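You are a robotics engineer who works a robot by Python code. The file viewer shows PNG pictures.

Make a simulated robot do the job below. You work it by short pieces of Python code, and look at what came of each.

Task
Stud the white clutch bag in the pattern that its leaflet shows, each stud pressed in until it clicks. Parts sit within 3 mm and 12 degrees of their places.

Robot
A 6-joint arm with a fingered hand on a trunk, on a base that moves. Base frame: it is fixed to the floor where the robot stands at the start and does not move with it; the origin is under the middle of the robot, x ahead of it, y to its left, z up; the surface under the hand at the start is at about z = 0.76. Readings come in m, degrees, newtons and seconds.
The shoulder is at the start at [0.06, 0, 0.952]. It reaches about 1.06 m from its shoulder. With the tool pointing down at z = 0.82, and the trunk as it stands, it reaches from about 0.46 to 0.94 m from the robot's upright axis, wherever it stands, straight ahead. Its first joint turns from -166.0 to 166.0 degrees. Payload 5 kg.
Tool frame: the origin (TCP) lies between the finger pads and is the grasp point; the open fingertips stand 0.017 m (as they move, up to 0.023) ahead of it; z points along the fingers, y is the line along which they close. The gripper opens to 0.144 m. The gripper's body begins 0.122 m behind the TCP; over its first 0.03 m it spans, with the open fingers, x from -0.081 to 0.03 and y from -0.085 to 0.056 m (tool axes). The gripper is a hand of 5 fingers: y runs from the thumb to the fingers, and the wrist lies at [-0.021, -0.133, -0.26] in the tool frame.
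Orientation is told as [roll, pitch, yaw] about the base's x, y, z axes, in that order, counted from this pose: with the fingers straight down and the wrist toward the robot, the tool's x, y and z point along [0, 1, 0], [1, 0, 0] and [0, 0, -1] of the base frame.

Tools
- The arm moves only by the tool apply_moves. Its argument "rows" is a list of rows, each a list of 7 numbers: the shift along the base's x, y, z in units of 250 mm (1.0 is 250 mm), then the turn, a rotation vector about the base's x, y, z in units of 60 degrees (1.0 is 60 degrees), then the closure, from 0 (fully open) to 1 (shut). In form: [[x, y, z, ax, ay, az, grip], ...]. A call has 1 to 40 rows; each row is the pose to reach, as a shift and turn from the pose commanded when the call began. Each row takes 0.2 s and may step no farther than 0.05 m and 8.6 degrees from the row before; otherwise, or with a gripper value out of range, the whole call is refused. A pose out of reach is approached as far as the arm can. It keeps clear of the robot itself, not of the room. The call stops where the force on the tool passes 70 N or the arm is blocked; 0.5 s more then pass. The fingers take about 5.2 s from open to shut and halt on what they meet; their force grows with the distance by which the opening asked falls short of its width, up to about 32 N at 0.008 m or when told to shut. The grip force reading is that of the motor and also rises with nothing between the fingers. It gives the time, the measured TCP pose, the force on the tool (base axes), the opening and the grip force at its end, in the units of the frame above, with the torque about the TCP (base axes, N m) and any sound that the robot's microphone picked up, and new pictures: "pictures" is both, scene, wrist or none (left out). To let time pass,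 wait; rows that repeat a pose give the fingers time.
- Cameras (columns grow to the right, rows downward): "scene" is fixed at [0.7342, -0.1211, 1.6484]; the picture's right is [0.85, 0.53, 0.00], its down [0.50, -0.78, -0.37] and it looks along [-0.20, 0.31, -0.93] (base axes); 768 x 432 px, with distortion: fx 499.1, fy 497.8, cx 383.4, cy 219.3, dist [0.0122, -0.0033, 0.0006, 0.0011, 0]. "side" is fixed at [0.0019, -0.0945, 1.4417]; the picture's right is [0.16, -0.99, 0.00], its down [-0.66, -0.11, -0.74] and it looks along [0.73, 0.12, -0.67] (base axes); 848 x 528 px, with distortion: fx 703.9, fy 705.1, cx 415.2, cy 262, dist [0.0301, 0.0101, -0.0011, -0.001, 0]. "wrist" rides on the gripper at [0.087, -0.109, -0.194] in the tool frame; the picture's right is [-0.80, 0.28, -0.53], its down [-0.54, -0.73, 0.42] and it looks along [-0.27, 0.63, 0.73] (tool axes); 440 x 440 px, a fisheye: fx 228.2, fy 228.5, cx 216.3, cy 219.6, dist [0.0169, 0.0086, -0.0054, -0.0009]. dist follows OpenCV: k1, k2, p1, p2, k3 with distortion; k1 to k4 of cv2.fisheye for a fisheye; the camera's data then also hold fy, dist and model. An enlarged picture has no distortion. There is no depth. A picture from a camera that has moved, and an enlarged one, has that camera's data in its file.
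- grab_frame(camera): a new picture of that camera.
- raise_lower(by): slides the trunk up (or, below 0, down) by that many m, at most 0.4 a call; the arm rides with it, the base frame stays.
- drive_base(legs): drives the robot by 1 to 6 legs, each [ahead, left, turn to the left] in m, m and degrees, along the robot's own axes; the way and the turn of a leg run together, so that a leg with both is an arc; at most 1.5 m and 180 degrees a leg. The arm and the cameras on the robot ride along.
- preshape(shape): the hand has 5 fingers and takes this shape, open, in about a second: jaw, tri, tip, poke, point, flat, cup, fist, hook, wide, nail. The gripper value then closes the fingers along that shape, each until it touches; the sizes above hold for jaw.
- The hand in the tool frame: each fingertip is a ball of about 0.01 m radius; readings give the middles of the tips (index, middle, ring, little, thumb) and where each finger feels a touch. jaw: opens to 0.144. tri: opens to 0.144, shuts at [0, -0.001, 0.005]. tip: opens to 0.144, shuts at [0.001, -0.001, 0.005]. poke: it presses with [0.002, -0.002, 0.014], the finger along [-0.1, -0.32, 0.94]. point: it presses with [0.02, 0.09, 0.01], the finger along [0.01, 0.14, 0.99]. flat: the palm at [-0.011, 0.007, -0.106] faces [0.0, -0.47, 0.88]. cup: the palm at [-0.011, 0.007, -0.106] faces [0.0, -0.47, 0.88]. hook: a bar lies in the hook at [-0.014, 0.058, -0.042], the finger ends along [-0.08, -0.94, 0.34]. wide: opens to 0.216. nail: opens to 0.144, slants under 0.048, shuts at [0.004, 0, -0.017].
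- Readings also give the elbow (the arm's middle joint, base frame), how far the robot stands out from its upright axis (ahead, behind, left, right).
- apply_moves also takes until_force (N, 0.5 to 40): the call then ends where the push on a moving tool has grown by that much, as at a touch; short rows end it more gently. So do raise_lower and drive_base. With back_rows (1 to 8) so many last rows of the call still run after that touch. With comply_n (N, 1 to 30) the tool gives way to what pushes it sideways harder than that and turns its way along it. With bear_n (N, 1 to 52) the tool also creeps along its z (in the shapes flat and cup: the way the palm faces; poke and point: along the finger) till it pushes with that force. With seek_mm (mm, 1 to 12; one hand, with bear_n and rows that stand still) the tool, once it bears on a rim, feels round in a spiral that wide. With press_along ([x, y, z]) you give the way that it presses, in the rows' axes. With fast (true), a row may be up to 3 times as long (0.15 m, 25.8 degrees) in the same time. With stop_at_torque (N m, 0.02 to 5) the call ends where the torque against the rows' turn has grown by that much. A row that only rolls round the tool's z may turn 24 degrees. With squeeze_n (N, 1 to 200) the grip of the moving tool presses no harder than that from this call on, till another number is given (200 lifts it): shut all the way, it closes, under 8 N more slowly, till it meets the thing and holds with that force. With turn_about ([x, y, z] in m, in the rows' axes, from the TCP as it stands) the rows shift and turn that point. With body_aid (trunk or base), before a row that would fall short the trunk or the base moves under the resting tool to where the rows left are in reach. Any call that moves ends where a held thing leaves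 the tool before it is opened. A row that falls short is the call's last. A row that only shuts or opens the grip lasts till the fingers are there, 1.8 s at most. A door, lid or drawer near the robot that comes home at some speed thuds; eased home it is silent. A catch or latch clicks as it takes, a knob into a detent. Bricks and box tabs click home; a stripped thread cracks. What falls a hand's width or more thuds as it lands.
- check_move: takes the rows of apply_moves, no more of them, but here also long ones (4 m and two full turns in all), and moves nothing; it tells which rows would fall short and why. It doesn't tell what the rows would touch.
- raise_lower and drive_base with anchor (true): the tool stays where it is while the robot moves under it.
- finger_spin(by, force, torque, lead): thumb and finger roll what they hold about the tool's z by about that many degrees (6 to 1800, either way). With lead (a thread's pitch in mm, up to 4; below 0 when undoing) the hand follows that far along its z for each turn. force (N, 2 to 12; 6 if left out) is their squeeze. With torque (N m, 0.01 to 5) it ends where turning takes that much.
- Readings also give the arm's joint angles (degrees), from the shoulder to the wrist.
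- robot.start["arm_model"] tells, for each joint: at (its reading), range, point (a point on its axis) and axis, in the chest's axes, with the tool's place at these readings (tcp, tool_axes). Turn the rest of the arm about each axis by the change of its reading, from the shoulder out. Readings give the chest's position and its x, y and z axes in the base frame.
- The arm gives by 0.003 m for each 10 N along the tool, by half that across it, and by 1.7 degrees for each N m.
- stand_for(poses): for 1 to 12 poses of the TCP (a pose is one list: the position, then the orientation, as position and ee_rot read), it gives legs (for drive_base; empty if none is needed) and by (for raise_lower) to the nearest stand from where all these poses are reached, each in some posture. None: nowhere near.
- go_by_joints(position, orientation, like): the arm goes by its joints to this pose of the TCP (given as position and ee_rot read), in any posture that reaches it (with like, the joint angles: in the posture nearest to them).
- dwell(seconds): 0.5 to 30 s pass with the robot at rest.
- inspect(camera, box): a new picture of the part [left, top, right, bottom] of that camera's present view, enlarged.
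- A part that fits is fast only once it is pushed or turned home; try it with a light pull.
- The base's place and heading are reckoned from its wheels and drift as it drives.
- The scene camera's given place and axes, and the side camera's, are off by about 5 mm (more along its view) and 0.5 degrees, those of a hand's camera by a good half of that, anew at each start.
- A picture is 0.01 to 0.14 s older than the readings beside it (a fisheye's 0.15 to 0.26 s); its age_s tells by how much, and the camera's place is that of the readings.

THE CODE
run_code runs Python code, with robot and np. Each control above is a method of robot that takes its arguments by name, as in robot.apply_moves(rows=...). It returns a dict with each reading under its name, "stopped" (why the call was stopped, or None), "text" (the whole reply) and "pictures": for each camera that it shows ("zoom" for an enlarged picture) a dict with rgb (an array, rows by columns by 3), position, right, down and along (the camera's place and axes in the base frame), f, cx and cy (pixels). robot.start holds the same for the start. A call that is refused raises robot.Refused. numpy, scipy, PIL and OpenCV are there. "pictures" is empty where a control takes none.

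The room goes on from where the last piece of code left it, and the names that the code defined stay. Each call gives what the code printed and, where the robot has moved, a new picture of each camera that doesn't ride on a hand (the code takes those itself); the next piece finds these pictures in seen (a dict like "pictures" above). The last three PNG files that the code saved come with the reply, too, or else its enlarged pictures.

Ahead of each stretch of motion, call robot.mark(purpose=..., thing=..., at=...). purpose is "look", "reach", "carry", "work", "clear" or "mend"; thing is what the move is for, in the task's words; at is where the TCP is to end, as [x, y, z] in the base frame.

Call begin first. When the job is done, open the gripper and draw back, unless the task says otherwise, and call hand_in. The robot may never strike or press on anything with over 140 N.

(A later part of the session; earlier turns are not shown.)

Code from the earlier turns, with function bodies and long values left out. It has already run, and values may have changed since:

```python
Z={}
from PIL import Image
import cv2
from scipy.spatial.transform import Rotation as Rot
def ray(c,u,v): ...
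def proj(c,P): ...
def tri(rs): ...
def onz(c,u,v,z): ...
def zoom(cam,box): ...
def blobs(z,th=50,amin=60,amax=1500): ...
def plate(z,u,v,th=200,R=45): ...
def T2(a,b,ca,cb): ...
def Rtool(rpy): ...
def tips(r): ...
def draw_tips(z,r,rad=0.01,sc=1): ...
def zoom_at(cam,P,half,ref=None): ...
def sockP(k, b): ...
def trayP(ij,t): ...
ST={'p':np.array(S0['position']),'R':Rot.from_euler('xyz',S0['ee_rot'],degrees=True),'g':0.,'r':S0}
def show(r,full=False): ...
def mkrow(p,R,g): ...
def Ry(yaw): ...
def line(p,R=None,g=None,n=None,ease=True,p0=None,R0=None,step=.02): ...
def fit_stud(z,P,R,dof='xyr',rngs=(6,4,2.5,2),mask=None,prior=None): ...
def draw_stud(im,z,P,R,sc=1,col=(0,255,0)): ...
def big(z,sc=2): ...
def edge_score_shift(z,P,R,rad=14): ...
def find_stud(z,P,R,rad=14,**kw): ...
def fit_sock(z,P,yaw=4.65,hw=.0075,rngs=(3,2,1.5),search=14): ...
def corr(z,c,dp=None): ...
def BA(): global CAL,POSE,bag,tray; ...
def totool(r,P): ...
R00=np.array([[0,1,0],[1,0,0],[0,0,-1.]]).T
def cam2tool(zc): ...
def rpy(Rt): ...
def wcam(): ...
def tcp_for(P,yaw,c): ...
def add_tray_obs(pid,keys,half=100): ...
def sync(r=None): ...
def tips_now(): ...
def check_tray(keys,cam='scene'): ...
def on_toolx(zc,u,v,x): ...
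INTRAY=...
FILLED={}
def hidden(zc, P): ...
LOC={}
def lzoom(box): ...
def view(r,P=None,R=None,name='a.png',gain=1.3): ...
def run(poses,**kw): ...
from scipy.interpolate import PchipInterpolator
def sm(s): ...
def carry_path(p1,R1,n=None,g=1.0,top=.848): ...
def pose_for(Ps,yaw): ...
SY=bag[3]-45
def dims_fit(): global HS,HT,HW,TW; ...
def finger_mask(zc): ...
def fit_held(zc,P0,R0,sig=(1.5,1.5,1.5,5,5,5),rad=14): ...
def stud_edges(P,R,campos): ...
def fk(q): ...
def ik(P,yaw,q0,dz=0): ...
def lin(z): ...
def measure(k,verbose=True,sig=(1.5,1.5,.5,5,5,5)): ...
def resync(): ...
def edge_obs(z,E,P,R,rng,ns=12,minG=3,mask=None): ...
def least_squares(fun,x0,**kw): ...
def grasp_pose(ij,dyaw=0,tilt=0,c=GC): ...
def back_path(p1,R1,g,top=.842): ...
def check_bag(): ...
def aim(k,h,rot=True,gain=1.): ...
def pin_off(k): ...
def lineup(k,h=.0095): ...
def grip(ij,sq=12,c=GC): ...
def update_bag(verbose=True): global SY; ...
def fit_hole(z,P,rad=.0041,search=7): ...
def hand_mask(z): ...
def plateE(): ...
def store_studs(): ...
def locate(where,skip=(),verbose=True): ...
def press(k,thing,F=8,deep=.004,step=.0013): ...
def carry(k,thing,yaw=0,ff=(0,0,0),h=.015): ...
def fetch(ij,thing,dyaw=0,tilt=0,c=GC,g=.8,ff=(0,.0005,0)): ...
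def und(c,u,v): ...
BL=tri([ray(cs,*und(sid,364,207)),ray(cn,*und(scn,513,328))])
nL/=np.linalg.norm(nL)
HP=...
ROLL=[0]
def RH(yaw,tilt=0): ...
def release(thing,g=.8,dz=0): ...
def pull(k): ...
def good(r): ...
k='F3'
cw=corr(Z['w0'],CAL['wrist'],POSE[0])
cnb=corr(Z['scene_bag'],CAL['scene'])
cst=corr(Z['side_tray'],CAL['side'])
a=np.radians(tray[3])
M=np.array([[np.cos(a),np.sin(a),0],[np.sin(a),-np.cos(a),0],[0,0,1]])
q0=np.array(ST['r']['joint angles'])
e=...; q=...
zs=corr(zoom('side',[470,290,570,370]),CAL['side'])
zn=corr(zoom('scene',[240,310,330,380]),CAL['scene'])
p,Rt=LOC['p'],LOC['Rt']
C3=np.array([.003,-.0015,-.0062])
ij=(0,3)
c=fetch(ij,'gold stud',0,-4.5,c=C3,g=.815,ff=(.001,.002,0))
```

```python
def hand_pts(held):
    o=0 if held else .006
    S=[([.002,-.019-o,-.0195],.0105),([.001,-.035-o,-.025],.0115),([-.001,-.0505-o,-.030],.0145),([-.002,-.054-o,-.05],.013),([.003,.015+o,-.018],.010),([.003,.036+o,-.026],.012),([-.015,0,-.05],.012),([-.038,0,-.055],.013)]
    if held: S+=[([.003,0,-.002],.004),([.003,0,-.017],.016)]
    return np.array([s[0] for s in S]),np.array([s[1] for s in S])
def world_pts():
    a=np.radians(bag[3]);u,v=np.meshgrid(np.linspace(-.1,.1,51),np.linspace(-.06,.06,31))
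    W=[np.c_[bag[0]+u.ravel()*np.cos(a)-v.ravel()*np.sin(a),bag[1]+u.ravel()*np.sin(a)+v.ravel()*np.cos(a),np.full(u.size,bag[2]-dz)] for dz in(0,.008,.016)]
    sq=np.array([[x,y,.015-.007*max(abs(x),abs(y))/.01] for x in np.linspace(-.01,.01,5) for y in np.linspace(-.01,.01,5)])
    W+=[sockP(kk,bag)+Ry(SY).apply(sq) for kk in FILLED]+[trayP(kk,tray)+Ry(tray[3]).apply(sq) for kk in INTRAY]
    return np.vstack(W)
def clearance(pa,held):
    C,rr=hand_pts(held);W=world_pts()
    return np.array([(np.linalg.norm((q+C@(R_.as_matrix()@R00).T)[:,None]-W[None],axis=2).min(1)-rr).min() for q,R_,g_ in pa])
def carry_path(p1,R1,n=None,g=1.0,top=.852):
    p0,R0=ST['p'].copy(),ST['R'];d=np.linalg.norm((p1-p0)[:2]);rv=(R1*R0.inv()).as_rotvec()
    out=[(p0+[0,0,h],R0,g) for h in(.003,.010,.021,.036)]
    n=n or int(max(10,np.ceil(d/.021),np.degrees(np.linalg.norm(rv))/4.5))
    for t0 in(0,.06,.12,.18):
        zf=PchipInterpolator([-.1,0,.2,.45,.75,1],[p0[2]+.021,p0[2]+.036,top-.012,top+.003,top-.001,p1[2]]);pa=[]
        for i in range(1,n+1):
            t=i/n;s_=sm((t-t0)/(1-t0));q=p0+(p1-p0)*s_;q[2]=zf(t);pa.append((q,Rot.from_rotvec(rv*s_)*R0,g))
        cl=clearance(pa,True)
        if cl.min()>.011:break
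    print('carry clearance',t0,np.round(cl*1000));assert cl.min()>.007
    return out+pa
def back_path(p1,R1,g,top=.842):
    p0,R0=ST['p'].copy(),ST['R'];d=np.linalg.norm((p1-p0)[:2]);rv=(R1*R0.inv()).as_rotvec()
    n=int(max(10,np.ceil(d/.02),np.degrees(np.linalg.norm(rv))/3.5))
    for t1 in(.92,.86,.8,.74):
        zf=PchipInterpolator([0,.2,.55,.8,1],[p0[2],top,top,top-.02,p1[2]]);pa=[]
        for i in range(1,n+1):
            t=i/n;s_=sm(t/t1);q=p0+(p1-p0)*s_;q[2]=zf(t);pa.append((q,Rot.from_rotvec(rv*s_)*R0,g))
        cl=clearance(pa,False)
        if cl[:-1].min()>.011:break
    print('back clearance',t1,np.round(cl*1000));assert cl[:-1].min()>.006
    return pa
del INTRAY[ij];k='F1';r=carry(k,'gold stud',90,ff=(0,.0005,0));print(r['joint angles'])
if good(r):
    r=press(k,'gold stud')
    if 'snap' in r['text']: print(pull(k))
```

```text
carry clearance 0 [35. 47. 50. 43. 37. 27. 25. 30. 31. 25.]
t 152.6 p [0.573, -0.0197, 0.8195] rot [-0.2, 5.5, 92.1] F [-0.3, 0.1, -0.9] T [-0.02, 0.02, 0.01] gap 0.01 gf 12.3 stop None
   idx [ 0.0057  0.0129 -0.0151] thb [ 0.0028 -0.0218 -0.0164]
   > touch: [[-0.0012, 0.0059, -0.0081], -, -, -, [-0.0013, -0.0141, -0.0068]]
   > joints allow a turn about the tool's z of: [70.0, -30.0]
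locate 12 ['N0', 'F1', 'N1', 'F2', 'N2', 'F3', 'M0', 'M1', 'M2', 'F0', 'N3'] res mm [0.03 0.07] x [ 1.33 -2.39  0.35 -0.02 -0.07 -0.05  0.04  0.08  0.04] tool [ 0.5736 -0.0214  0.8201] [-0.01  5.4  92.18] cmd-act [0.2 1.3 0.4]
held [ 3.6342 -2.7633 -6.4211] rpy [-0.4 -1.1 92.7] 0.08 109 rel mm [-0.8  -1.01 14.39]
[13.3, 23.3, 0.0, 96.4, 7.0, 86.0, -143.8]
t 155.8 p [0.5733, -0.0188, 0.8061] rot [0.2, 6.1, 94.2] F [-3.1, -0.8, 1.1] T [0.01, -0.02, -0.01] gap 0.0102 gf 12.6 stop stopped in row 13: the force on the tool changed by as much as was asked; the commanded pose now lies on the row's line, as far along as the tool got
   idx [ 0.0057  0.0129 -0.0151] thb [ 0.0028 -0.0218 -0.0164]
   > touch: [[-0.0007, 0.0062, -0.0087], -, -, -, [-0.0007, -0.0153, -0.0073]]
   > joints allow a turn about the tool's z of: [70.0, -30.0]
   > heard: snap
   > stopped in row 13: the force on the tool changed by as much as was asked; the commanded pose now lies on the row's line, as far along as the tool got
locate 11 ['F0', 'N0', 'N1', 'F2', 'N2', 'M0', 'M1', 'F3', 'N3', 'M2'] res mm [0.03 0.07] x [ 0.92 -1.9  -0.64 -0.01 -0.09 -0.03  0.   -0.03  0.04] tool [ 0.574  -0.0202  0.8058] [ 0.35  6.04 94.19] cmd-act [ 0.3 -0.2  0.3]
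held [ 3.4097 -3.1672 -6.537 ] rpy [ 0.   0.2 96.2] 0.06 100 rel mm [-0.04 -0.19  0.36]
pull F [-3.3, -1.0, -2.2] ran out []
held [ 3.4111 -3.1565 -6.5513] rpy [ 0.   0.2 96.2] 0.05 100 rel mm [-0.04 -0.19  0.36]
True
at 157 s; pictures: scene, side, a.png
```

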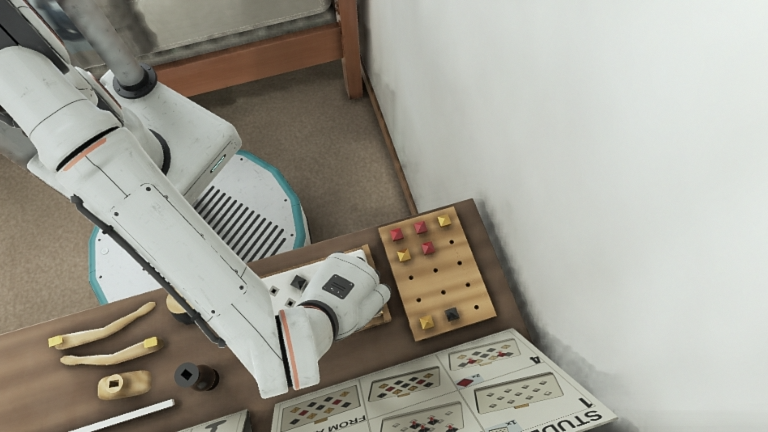

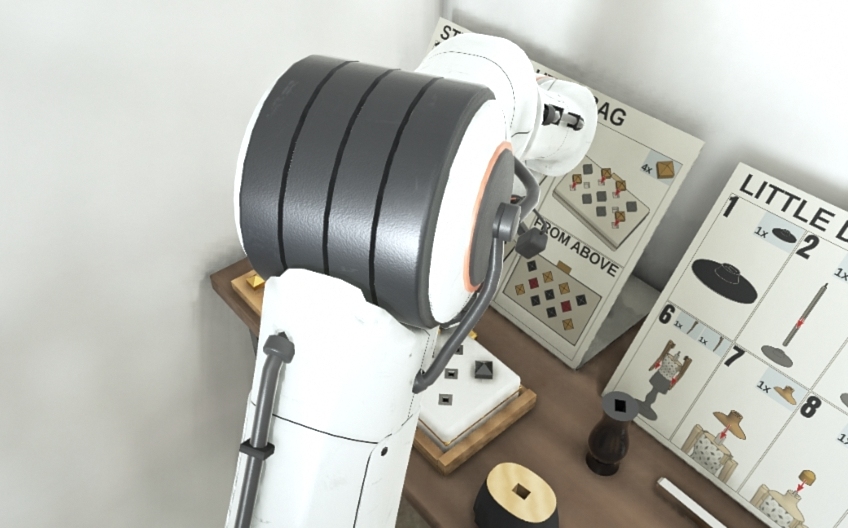

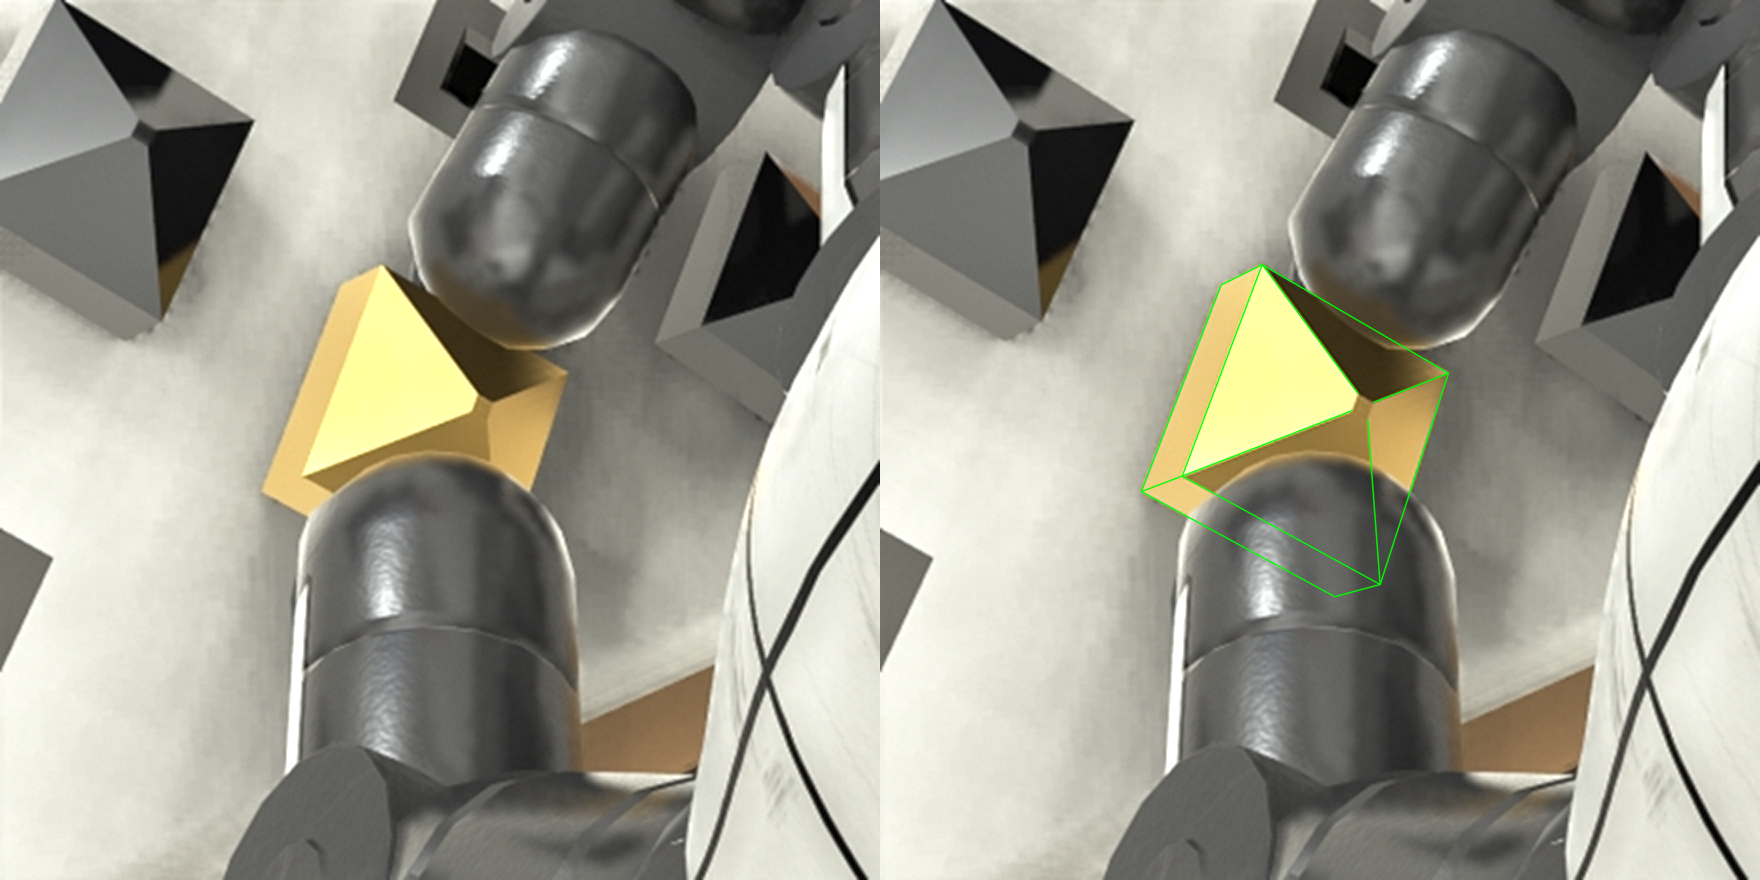

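```python
r=release('gold stud');FILLED[k]='gold'
ROLL[0]=0;C2=np.array([.003,-.0005,-.0063])
ij=(2,0);c=fetch(ij,'gold stud',10,-4,c=C2,g=.81,ff=(0,0,-.001));ok=False
if c is not None and np.abs(c-C2).max()<.0028: ok=grip(ij,c=C2);print(ok)
else: view(ST['r'],trayP(ij,tray),Ry(tray[3]))
if ok:
    del INTRAY[ij];k='N0';r=carry(k,'gold stud',0,ff=(0,-.001,0));print(r['joint angles'])
    if good(r):
        r=press(k,'gold stud')
        if 'snap' in r['text']: print(pull(k))
```

```text
back clearance 0.92 [23. 26. 32. 29. 36. 45. 54. 58. 52. 41. 35. 27. 16.]
locate 9 [] res 0.22 0.88 dp [-0.92 -0.21  1.52 -0.05 -0.04 -0.04  0.    0.  ] tool [0.6494 0.2266 0.7855] [ 0.07  4.45 59.6 ] cmd-act [-0.1 -2.3 -2.8]
t 163.7 p [0.6499, 0.2243, 0.7704] rot [-0.2, 4.1, 59.1] F [0.1, 0.4, 1.1] T [-0.03, 0.0, -0.02] gap 0.0273 gf 0.0 stop stopped in row 6: the force on the tool changed by as much as was asked; the commanded pose now lies on the row's line, as far along as the tool got
   idx [ 0.0028  0.0242 -0.0159] thb [ 0.0019 -0.0252 -0.0165]
   > touch: [[0.0084, 0.0182, -0.005], -, -, -, -]
   > joints allow a turn about the tool's z of: [20.0, -80.0]
   > stopped in row 6: the force on the tool changed by as much as was asked; the commanded pose now lies on the row's line, as far along as the tool got
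locate 8 [] res 0.19 1.21 dp [ 0.37 -2.28  0.25 -0.02 -0.11 -0.1   0.    0.  ] tool [0.6496 0.2247 0.7699] [-0.08  3.99 59.11] cmd-act [-0.3 -0.3  0.5]
stud in tool [ 3.0664 -0.9278 -6.1534]
bag 18 shift [ 0.05 -0.02 -0.03] res mm 0.03 0.17 [ 0.5346 -0.0206  0.8123 49.4537]
t 165.6 p [0.6498, 0.2243, 0.7708] rot [-0.2, 4.2, 59.1] F [-1.2, -1.0, 2.3] T [-0.01, 0.03, -0.03] gap 0.013 gf 12.0 stop None
   idx [ 0.0041  0.0161 -0.0164] thb [ 0.0035 -0.0198 -0.0182]
   > mean force: [-0.36, -0.26, 0.88]
   > touch: [[0.0011, 0.0081, -0.0105], -, -, -, [-0.0023, -0.012, -0.0084]]
   > joints allow a turn about the tool's z of: [20.0, -80.0]
locate 8 [] res 0.2 1.05 dp [ 0.11 -2.33  0.15  0.   -0.16 -0.1   0.    0.  ] tool [0.6495 0.2246 0.7703] [-0.13  3.99 59.1 ] cmd-act [ 0.1  0.1 -0.5]
gripped [ 2.8952  0.131  -6.7297] rpy [-0.1 -4.  54.8] 0.04 111 rel [0.6 0.8 1. ]
True
carry clearance 0 [48. 53. 55. 62. 65. 61. 45. 37. 35. 31. 25.]
t 169.8 p [0.555, 0.0439, 0.8207] rot [0.1, 7.9, 9.1] F [-0.7, 0.2, -0.1] T [0.02, -0.03, 0.03] gap 0.0128 gf 11.9 stop None
   idx [ 0.0041  0.0161 -0.0164] thb [ 0.0035 -0.0198 -0.0182]
   > touch: [[-0.0002, 0.0082, -0.0084], -, -, -, [-0.0015, -0.0122, -0.0071]]
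   > joints allow a turn about the tool's z of: [0.0, 0.0]
locate 13 ['F0', 'N0', 'N2', 'M0', 'M2', 'F3', 'N3'] res mm [0.03 0.1 ] x [ 0.45 -1.07  0.92  0.01  0.02 -0.12  0.23  0.11  0.03] tool [0.5546 0.0445 0.8215] [0.23 7.88 9.14] cmd-act [ 0.3 -0.1 -0.8]
held [ 2.7785  0.1019 -6.5649] rpy [-0.8 -0.2  5.1] 0.03 111 rel mm [-0.31 -0.98 15.64]
[-0.9, 1.2, 0.0, 124.5, 1.9, 29.8, -23.3]
t 173.1 p [0.5543, 0.0435, 0.8062] rot [0.1, 7.8, 9.2] F [-0.5, 0.7, 1.6] T [0.03, -0.02, 0.05] gap 0.0128 gf 11.9 stop stopped in row 13: the force on the tool changed by as much as was asked; the commanded pose now lies on the row's line, as far along as the tool got
   idx [ 0.0047  0.0144 -0.0158] thb [ 0.0035 -0.0198 -0.0182]
   > touch: [[-0.0005, 0.009, -0.0089], -, -, -, [-0.0009, -0.0116, -0.0073]]
   > joints allow a turn about the tool's z of: [0.0, 0.0]
   > heard: snap
   > stopped in row 13: the force on the tool changed by as much as was asked; the commanded pose now lies on the row's line, as far along as the tool got
locate 12 ['F2', 'N2', 'F3', 'M0', 'M2', 'N3'] res mm [0.03 0.11] x [-0.    0.62  0.33 -0.15  0.02 -0.01  0.16  0.43  0.07] tool [0.5551 0.0452 0.8057] [0.2  7.85 9.19] cmd-act [-0.2  0.4  0.5]
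held [ 2.8719 -0.1532 -6.759 ] rpy [ 0.  -0.1  5.7] 0.03 111 rel mm [-0.06 -0.27  0.05]
pull F [-0.7, -0.9, -2.3] ran out []
held [ 2.9043 -0.0697 -6.5474] rpy [ 0.  -0.   5.7] 0.04 110 rel mm [-0.08 -0.22  0.18]
True
at 174 s; pictures: scene, side, a.png
```

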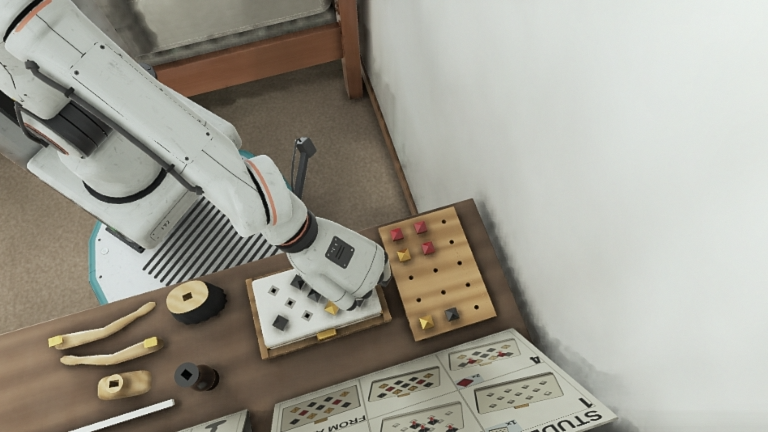

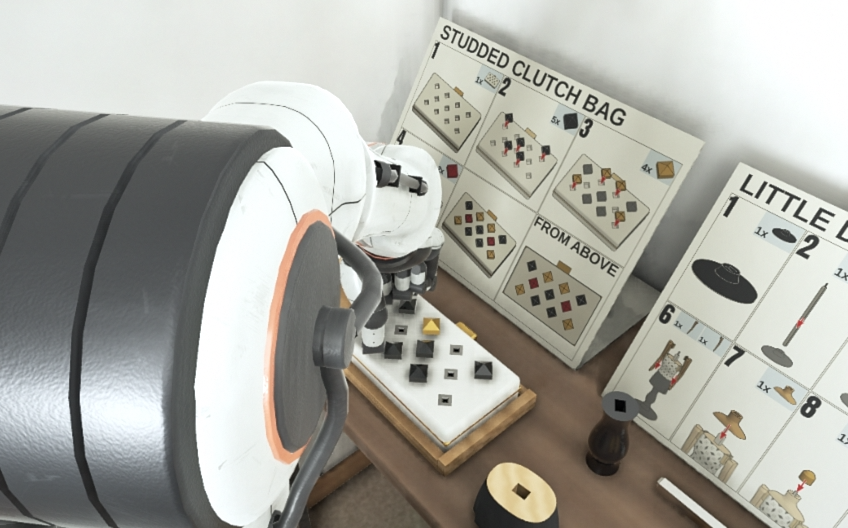

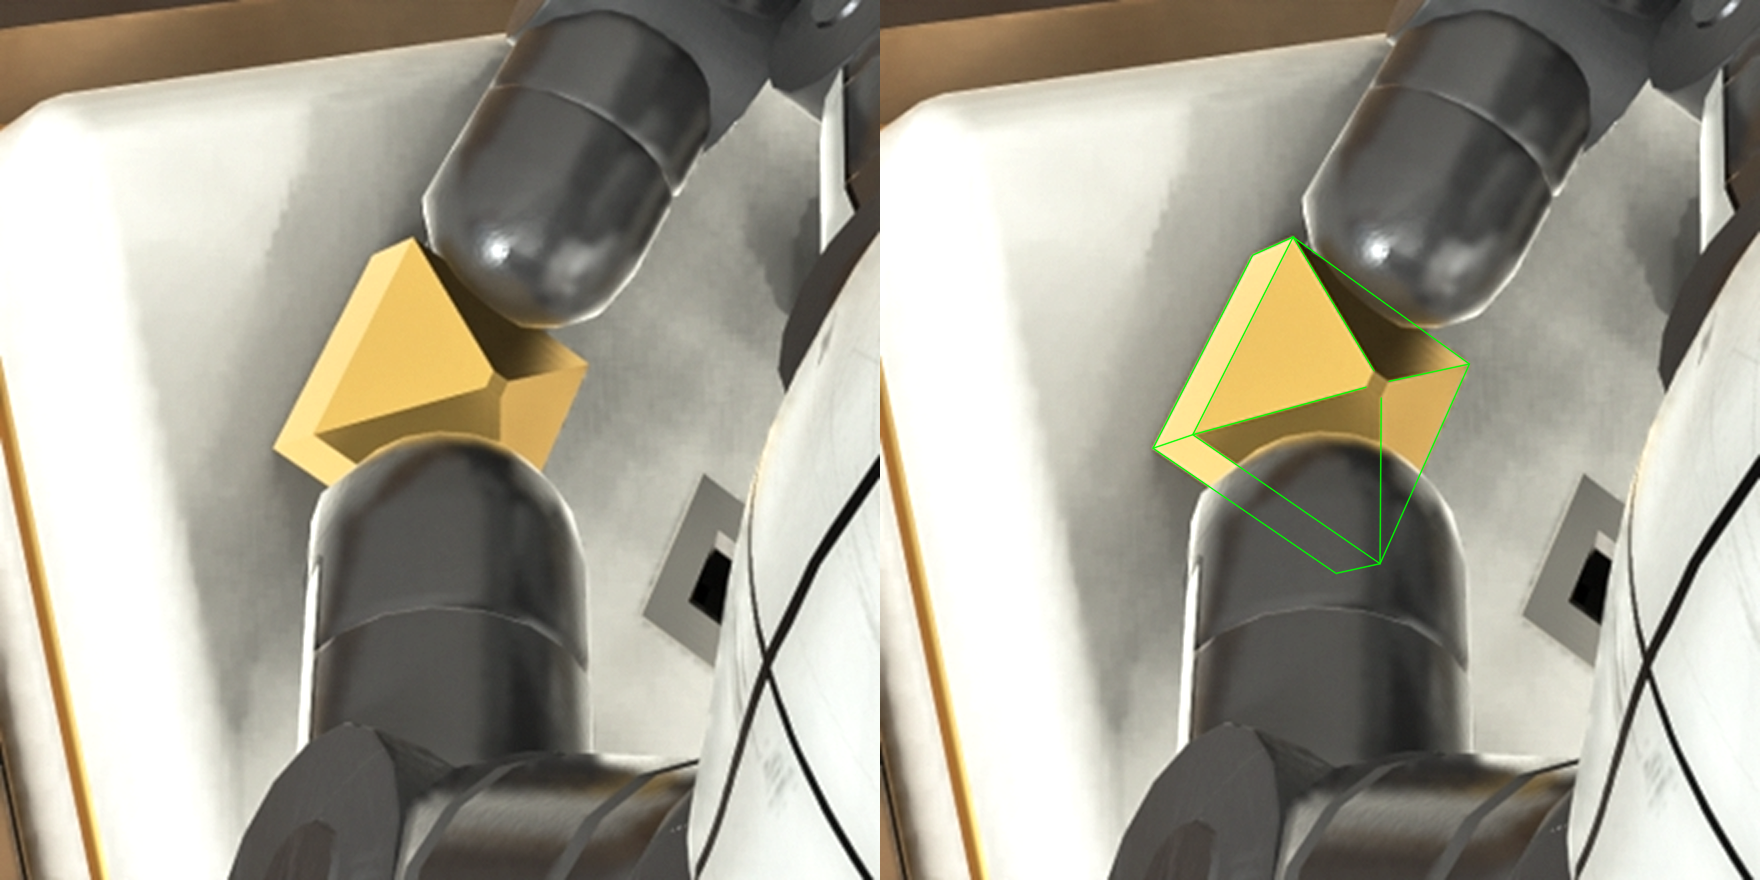

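```python
FILLED[k]='gold'
ij=(0,1);col=INTRAY.pop(ij)
for dy,tl in[(-80,-4),(-78,-4),(-78,-5)]: print(dy,tl,clearance([grasp_pose(ij,dy,tl,C2)+(0,)],False))
print('ref',clearance([grasp_pose((2,1),10,-4,C2)+(0,)],False));INTRAY[ij]=col
gp,gR=grasp_pose(ij,-78,-4,C2);print(robot.check_move(rows=[mkrow(ST['p']+[0,0,.03],ST['R'],1),mkrow(gp+[0,0,.06],gR,1),mkrow(gp,gR,1)])['text'])
r=release('gold stud')
c=fetch(ij,'gold stud',-78,-4,c=C2,g=.81,ff=(0,0,-.001));ok=False;print(ST['r']['joint angles'])
if c is not None and np.abs(c-C2).max()<.0028: ok=grip(ij,c=C2);print(ok)
else: view(ST['r'],trayP(ij,tray),Ry(tray[3]))
```

```text
-80 -4 [-0.0008]
-78 -4 [-0.0003]
-78 -5 [0.0003]
ref [-0.0005]
every row is in reach
fingertips at the last pose, as now bent (base frame): [[0.634, 0.121, 0.785], [0.614, 0.114, 0.853], [0.601, 0.095, 0.864], [0.591, 0.08, 0.871], [0.603, 0.137, 0.789]]
back clearance 0.92 [24. 30. 32. 39. 42. 48. 51. 42. 31. 16.]
locate 11 [] res 0.15 0.74 dp [ 0.96  0.91  1.95  0.02 -0.02 -0.13  0.    0.  ] tool [0.6188 0.1277 0.7855] [ -0.2    4.03 -28.74] cmd-act [-1.4 -1.8 -2.7]
t 180.9 p [0.6168, 0.1236, 0.7703] rot [0.2, 3.8, -28.6] F [0.4, 0.4, 1.3] T [0.04, 0.03, 0.03] gap 0.0282 gf 0.2 stop stopped in row 6: the force on the tool changed by as much as was asked; the commanded pose now lies on the row's line, as far along as the tool got
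   idx [ 0.0031  0.0247 -0.0159] thb [ 0.003  -0.0254 -0.0178]
   > touch: [-, -, -, -, [0.0066, -0.0392, -0.011]]
   > joints allow a turn about the tool's z of: [180.0, -20.0]
   > stopped in row 6: the force on the tool changed by as much as was asked; the commanded pose now lies on the row's line, as far along as the tool got
locate 11 [] res 0.15 13.47 dp [ 1.03 -0.68 -0.72 -0.04  0.01  0.    0.    0.  ] tool [0.618  0.1253 0.7695] [  0.28   3.75 -28.59] cmd-act [-0.6  0.6  0.8]
stud in tool [ 3.3072 -1.2929 -6.4225]
bag 17 shift [-0.51  0.42 -0.01] res mm 0.03 0.14 [ 0.5341 -0.0202  0.8123 49.4411]
[-19.7, 16.4, 0.0, 114.9, -56.7, 39.8, 74.0]
t 183.0 p [0.6169, 0.1237, 0.7704] rot [0.2, 3.8, -28.7] F [-0.1, 1.0, 2.0] T [0.03, 0.03, 0.0] gap 0.0132 gf 11.2 stop None
   idx [ 0.0046  0.0145 -0.016 ] thb [ 0.0031 -0.0208 -0.0182]
   > mean force: [-0.19, 0.19, 0.47]
   > touch: [[0.0008, 0.0083, -0.0108], -, -, -, [-0.0011, -0.0116, -0.0088]]
   > joints allow a turn about the tool's z of: [180.0, -20.0]
locate 11 [] res 0.16 13.18 dp [ 1.01 -0.66 -0.73 -0.04  0.01  0.01  0.    0.  ] tool [0.6181 0.1254 0.7697] [  0.27   3.71 -28.61] cmd-act [-0.1 -0.1 -0.2]
gripped [ 3.7065 -0.4384 -6.7008] rpy [  0.2  -2.  -32. ] 0.03 119 rel [1.  0.  0.4]
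True
at 183 s; pictures: scene, side, a.png
```

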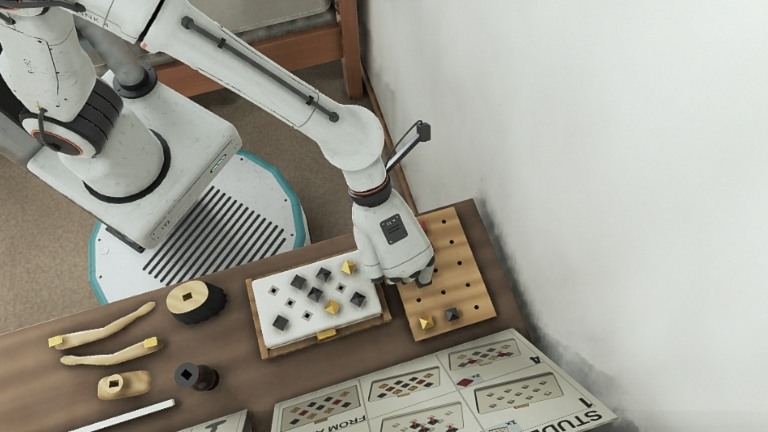

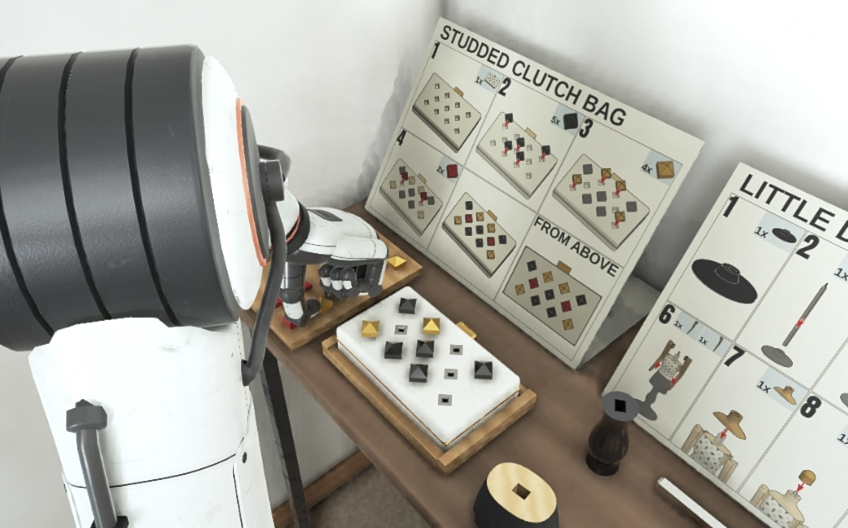

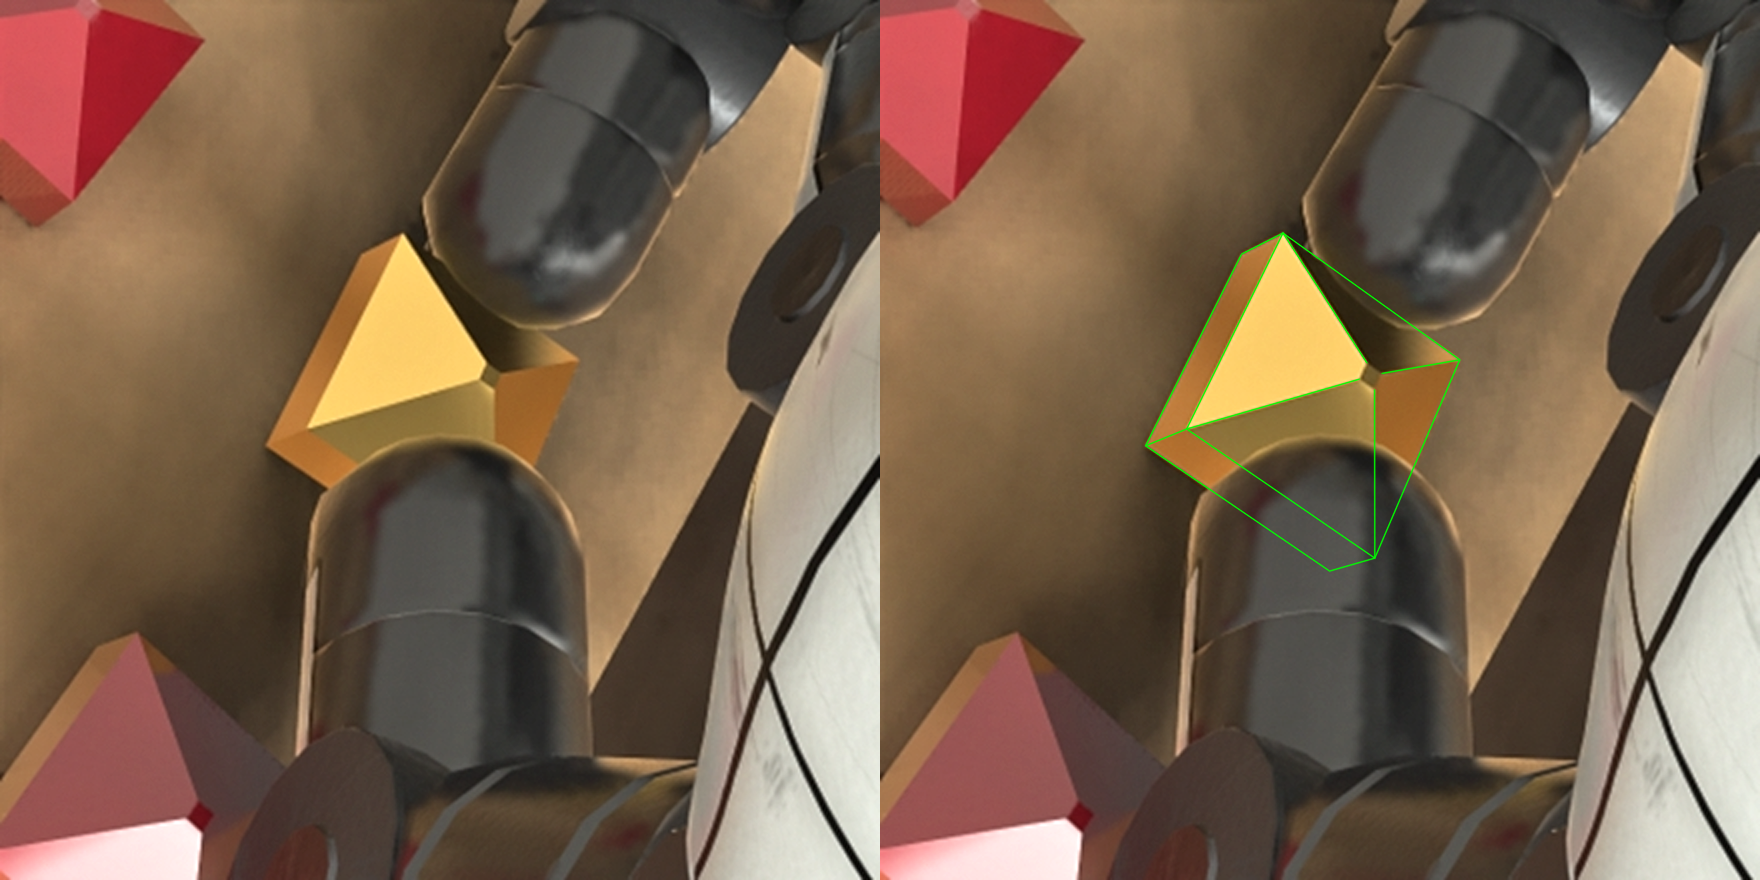

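```python
del INTRAY[ij];k='F2';r=carry(k,'gold stud',0,ff=(0,0,0));print(r['joint angles'])
if good(r):
    r=press(k,'gold stud')
    if 'snap' in r['text']: print(pull(k))
```

```text
carry clearance 0 [51. 50. 43. 40. 36. 35. 26. 28. 31. 25.]
t 186.9 p [0.5394, -0.0614, 0.8214] rot [0.0, 6.1, 8.0] F [0.5, -0.1, -0.4] T [0.02, -0.02, 0.0] gap 0.0119 gf 12.1 stop None
   idx [ 0.0046  0.0145 -0.016 ] thb [ 0.0026 -0.0202 -0.0177]
   > touch: [[-0.0002, 0.0087, -0.0086], -, -, -, [-0.0023, -0.0119, -0.0068]]
   > joints allow a turn about the tool's z of: [0.0, -100.0]
locate 15 ['F0', 'N0', 'F1', 'N1', 'F2', 'N2', 'M0', 'M1', 'N3', 'M2'] res mm [0.02 0.08] x [ 1.08  0.73 -0.32 -0.11  0.15  0.    0.13 -0.06  0.03] tool [ 0.5403 -0.0597  0.8212] [0.18 6.04 8.13] cmd-act [ 1.8  0.3 -0.6]
held [ 3.6228 -0.5356 -5.9649] rpy [-1.5  0.7  5.7] 0.05 127 rel mm [-1.96 -0.38 14.89]
[14.4, -0.4, 0.0, 126.7, 17.9, 31.2, -50.9]
t 190.1 p [0.5428, -0.0604, 0.807] rot [1.5, 5.2, 7.1] F [-3.0, -0.4, 2.2] T [-0.01, -0.04, 0.02] gap 0.0122 gf 12.1 stop stopped in row 13: the force on the tool changed by as much as was asked; the commanded pose now lies on the row's line, as far along as the tool got
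   idx [ 0.0046  0.0145 -0.016 ] thb [ 0.0031 -0.0199 -0.0173]
   > touch: [[0.0008, 0.0081, -0.0091], -, -, -, [-0.0013, -0.0114, -0.0071]]
   > joints allow a turn about the tool's z of: [0.0, -100.0]
   > heard: snap
   > stopped in row 13: the force on the tool changed by as much as was asked; the commanded pose now lies on the row's line, as far along as the tool got
locate 14 ['F0', 'N0', 'F1', 'N1', 'N2', 'M0', 'M1', 'N3', 'M2'] res mm [0.03 0.09] x [-0.04 -0.42 -0.99 -0.12 -0.05 -0.    0.28  0.03  0.09] tool [ 0.5422 -0.0594  0.806 ] [1.71 5.07 7.05] cmd-act [0.  0.2 1. ]
held [ 3.7445 -0.5891 -6.1937] rpy [ 0.2 -0.   3.9] 0.04 125 rel mm [-0.08 -0.09  0.04]
pull F [-0.3, 0.6, -2.8] ran out []
held [ 3.6727 -0.3776 -5.7791] rpy [ 0.1 -0.   3.8] 0.04 124 rel mm [-0.08 -0.1   0.08]
True
at 191 s; pictures: scene, side, a.png
```

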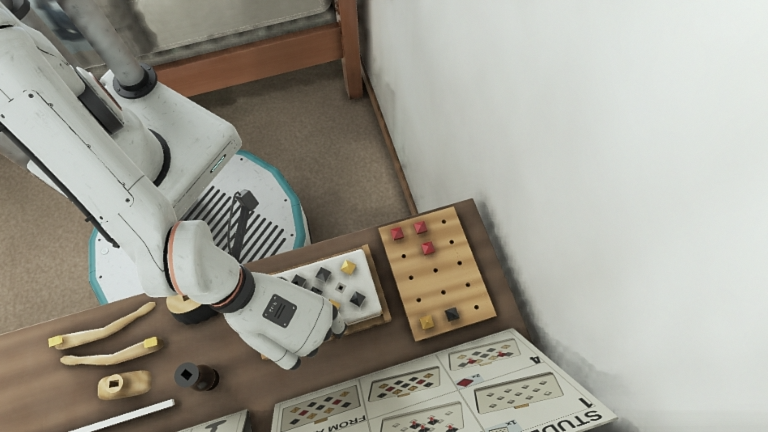

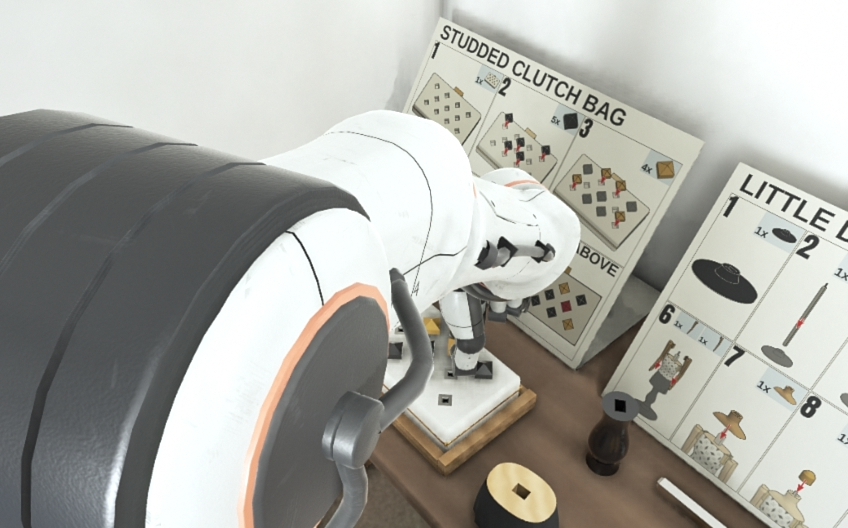

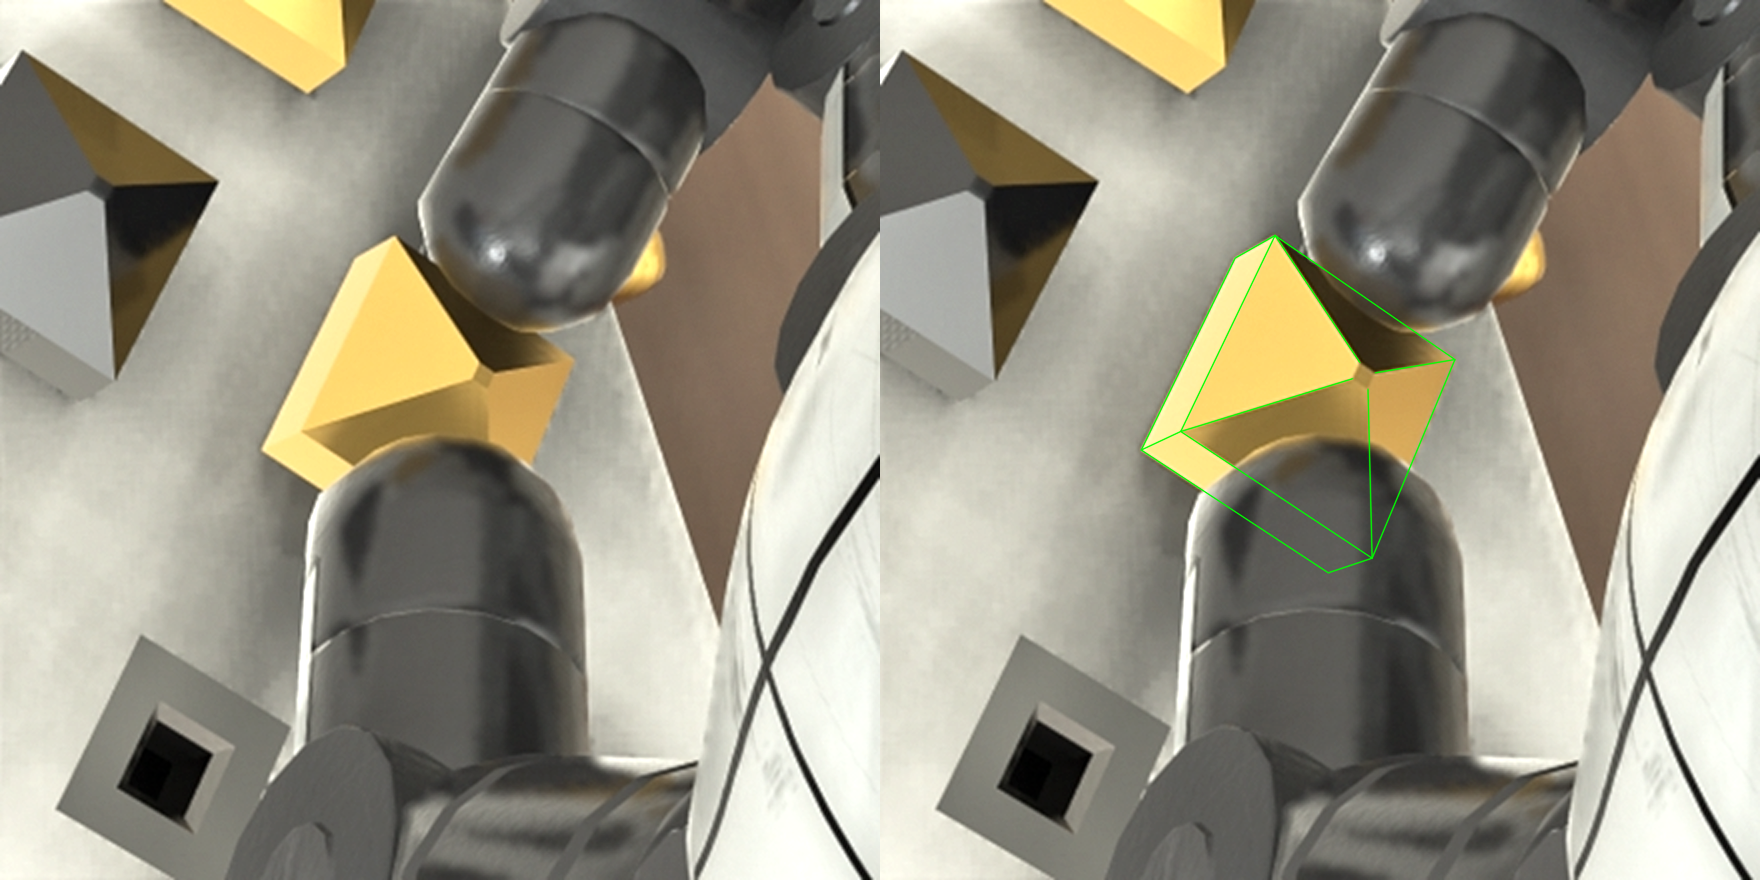

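```python
FILLED[k]='gold'
def ikR(P,R,q0):
    Rd=R.as_matrix()@R00
    f=least_squares(lambda q:np.r_[(fk(q)[0]+[0.0005,.0006,.9527]-P)*1000,Rot.from_matrix(fk(q)[1]@Rd.T).as_rotvec(degrees=True)*5,(q-q0)*1e-3],q0);return np.round(f.x)
q0=np.array(ST['r']['joint angles'])
ij=(0,4);col=INTRAY.pop(ij)
for ro,dy,tl in[(-5,10,6.5),(-5,13,4.5),(-7,14,4)]:
    ROLL[0]=ro;gp,gR=grasp_pose(ij,dy,tl,C2)
    print(ro,dy,tl,clearance([(gp,gR,0)],False),{n_:round(float((gp+gR.as_matrix()@R00@np.array(v[0])-BL[0])@nL-v[1]),3) for n_,v in HP.items()})
    for yw in(9,99): print('   ',yw,ikR(sockP('N3',bag)-[0,0,.006],RH(yw,tl),q0))
INTRAY[ij]=col
```

```text
-5 10 6.5 [0.0015] {'little PIP': 0.017, 'little DIP': 0.021, 'little knuckle': 0.038, 'palm': 0.045, 'ring PIP': 0.028, 'middle PIP': 0.044}
    9 [ 17. -17.  -0. 150.  66.  17. -96.]
    99 [  26.   17.    0.  112.   10.   94. -172.]
-5 13 4.5 [0.0009] {'little PIP': 0.019, 'little DIP': 0.022, 'little knuckle': 0.04, 'palm': 0.046, 'ring PIP': 0.03, 'middle PIP': 0.046}
    9 [ 16. -16.   0. 149.  55.  17. -85.]
    99 [  25.   16.    0.  113.   10.   92. -170.]
-7 14 4 [0.0013] {'little PIP': 0.023, 'little DIP': 0.026, 'little knuckle': 0.045, 'palm': 0.051, 'ring PIP': 0.032, 'middle PIP': 0.047}
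    9 [ 14. -17.   0. 149.  49.  14. -77.]
    99 [  26.   14.   -0.  115.   11.   90. -171.]
at 191 s; pictures: none, as the robot has not moved
```

```python
col=INTRAY.pop(ij)
for ro,dy,tl in[(-5,13,4.5),(0,15,2.5),(-2,16,1.5),(0,16,1)]:
    ROLL[0]=ro;gp,gR=grasp_pose(ij,dy,tl,C2)
    print(ro,dy,tl,clearance([(gp,gR,0)],False),{n_:round(float((gp+gR.as_matrix()@R00@np.array(v[0])-BL[0])@nL-v[1]),3) for n_,v in HP.items()})
    for yw in(9,99):
        Pn=sockP('N3',bag)-RH(yw,tl).as_matrix()@R00@C2-[0,0,.004]
        print('   ',yw,ikR(Pn,RH(yw,tl),q0),robot.check_move(rows=[mkrow(Pn+[0,0,.04],RH(yw,tl),1),mkrow(Pn,RH(yw,tl),1)])['text'].split('\nfingertips')[0])
INTRAY[ij]=col
ROLL[0]=0;INTRAY[(2,2)]='x';print('ref (touched)',clearance([grasp_pose((1,2),12,4,np.array([.003,0,-.0057]))+(0,),grasp_pose((1,2),0,4,np.array([.003,-.0019,-.0036]))+(0,)],False));del INTRAY[(2,2)]
```

```text
-5 13 4.5 [0.0009] {'little PIP': 0.019, 'little DIP': 0.022, 'little knuckle': 0.04, 'palm': 0.046, 'ring PIP': 0.03, 'middle PIP': 0.046}
    9 [ 17. -15.  -0. 149.  59.  17. -89.] would fall short: row 2 (row 2: joint 3 at its end (1 is at the shoulder); short by 0.021 m and 0.0 degrees; the last pose is in reach with the trunk moved by -0.05 m; with body_aid the robot looks for a place from which the rows are in reach)
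    99 [  25.   16.   -0.  113.   10.   91. -170.] every row is in reach
0 15 2.5 [-0.0004] {'little PIP': 0.014, 'little DIP': 0.016, 'little knuckle': 0.032, 'palm': 0.035, 'ring PIP': 0.026, 'middle PIP': 0.043}
    9 [ 20. -13.   0. 146.  53.  24. -86.] every row is in reach
    99 [  23.   18.    0.  110.    6.   93. -164.] every row is in reach
-2 16 1.5 [-0.0002] {'little PIP': 0.017, 'little DIP': 0.02, 'little knuckle': 0.037, 'palm': 0.04, 'ring PIP': 0.028, 'middle PIP': 0.045}
    9 [ 18. -13.  -0. 145.  47.  22. -79.] every row is in reach
    99 [  23.   16.   -0.  112.    7.   91. -165.] every row is in reach
0 16 1 [-0.0009] {'little PIP': 0.014, 'little DIP': 0.017, 'little knuckle': 0.033, 'palm': 0.036, 'ring PIP': 0.026, 'middle PIP': 0.043}
    9 [ 19. -12.  -0. 144.  47.  25. -80.] every row is in reach
    99 [  22.   17.   -0.  111.    6.   91. -163.] every row is in reach
ref (touched) [ 0.0003 -0.0009]
at 191 s; pictures: scene, side
```

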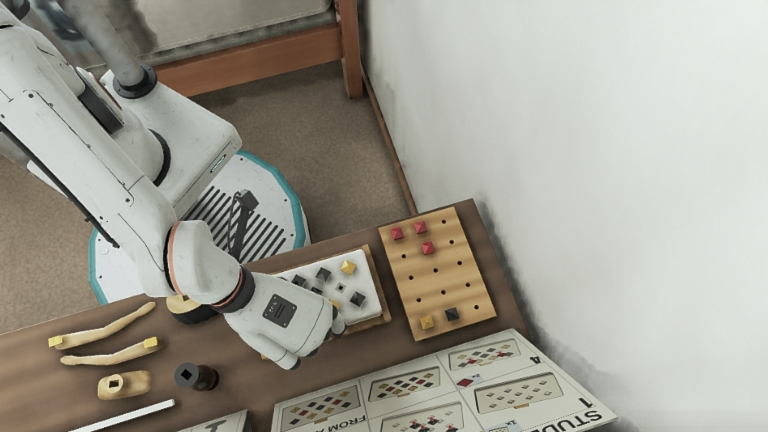

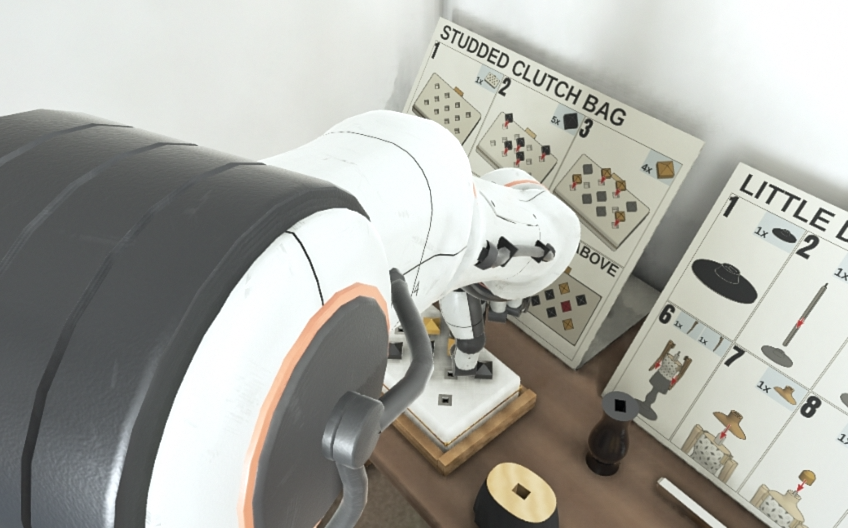

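```python
r=release('gold stud')
ROLL[0]=-1
c=fetch(ij,'gold stud',16,3,c=C2,g=.805,ff=(0,0,-.001));ok=False
if c is not None and np.abs(c-C2).max()<.0028: ok=grip(ij,c=C2);print(ok)
else: view(ST['r'],trayP(ij,tray),Ry(tray[3]))
if ok:
    for yw in(0,90):
        tp,tR=pose_for(sockP('N3',bag)-[0,0,.004],SY+yw);print(ikR(tp,tR,q0),robot.check_move(rows=[mkrow(tp+[0,0,.04],tR,1),mkrow(tp,tR,1)])['text'].split('\nfingertips')[0])
```

```text
back clearance 0.92 [22. 26. 26. 28. 29. 28. 35. 35. 40. 39. 40. 43. 41. 35. 27. 17.]
locate 12 [] res 0.22 11.6 dp [ 0.41 -2.13 -0.31 -0.04 -0.03 -0.04  0.    0.  ] tool [0.718  0.0442 0.785 ] [-0.84 -3.16 65.26] cmd-act [-0.2  2.  -2.1]
t 199.0 p [0.7174, 0.0479, 0.7699] rot [-1.2, -3.0, 65.4] F [-0.1, -0.2, 2.0] T [0.09, -0.01, 0.0] gap 0.0292 gf 0.0 stop None
   idx [ 0.0022  0.0239 -0.0162] thb [ 0.0026 -0.0245 -0.0176]
   > touch: [[-0.0017, 0.0376, -0.0111], -, -, -, -]
   > joints allow a turn about the tool's z of: [50.0, -50.0]
locate 12 [] res 0.12 12.06 dp [ 0.26 -2.01 -0.34 -0.03 -0.09 -0.04  0.    0.  ] tool [0.718  0.0465 0.7705] [-1.04 -2.94 65.59] cmd-act [-0.3 -0.3 -0.7]
stud in tool [ 3.1465 -0.9558 -5.6555]
bag 8 shift [ 0.02 -0.69 -0.03] res mm 0.03 0.09 [ 0.5341 -0.0209  0.8123 49.4065]
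t 200.9 p [0.7172, 0.0479, 0.7704] rot [-1.4, -2.9, 65.5] F [-1.1, -0.3, 2.7] T [0.0, 0.04, 0.03] gap 0.0124 gf 10.9 stop None
   idx [ 0.0048  0.0148 -0.0162] thb [ 0.0033 -0.0198 -0.0187]
   > mean force: [-0.31, -0.31, 1.55]
   > touch: [[-0.0001, 0.0083, -0.009], -, -, -, [-0.0023, -0.0117, -0.0077]]
   > joints allow a turn about the tool's z of: [50.0, -50.0]
locate 12 [] res 0.17 11.73 dp [ 0.51  0.12 -0.49  0.01 -0.05 -0.05  0.    0.  ] tool [0.7174 0.0469 0.7705] [-1.06 -2.88 65.58] cmd-act [ 0.7 -0.4  0. ]
gripped [ 2.3567 -0.9491 -5.7532] rpy [ 0.  -0.2 64.3] 0.04 117 rel [0.1 0.1 0.1]
True
[ 18. -14.   0. 147.  50.  19. -78.] every row is in reach
[  24.   16.   -0.  112.    9.   90. -163.] every row is in reach
at 201 s; pictures: scene, side, a.png
```

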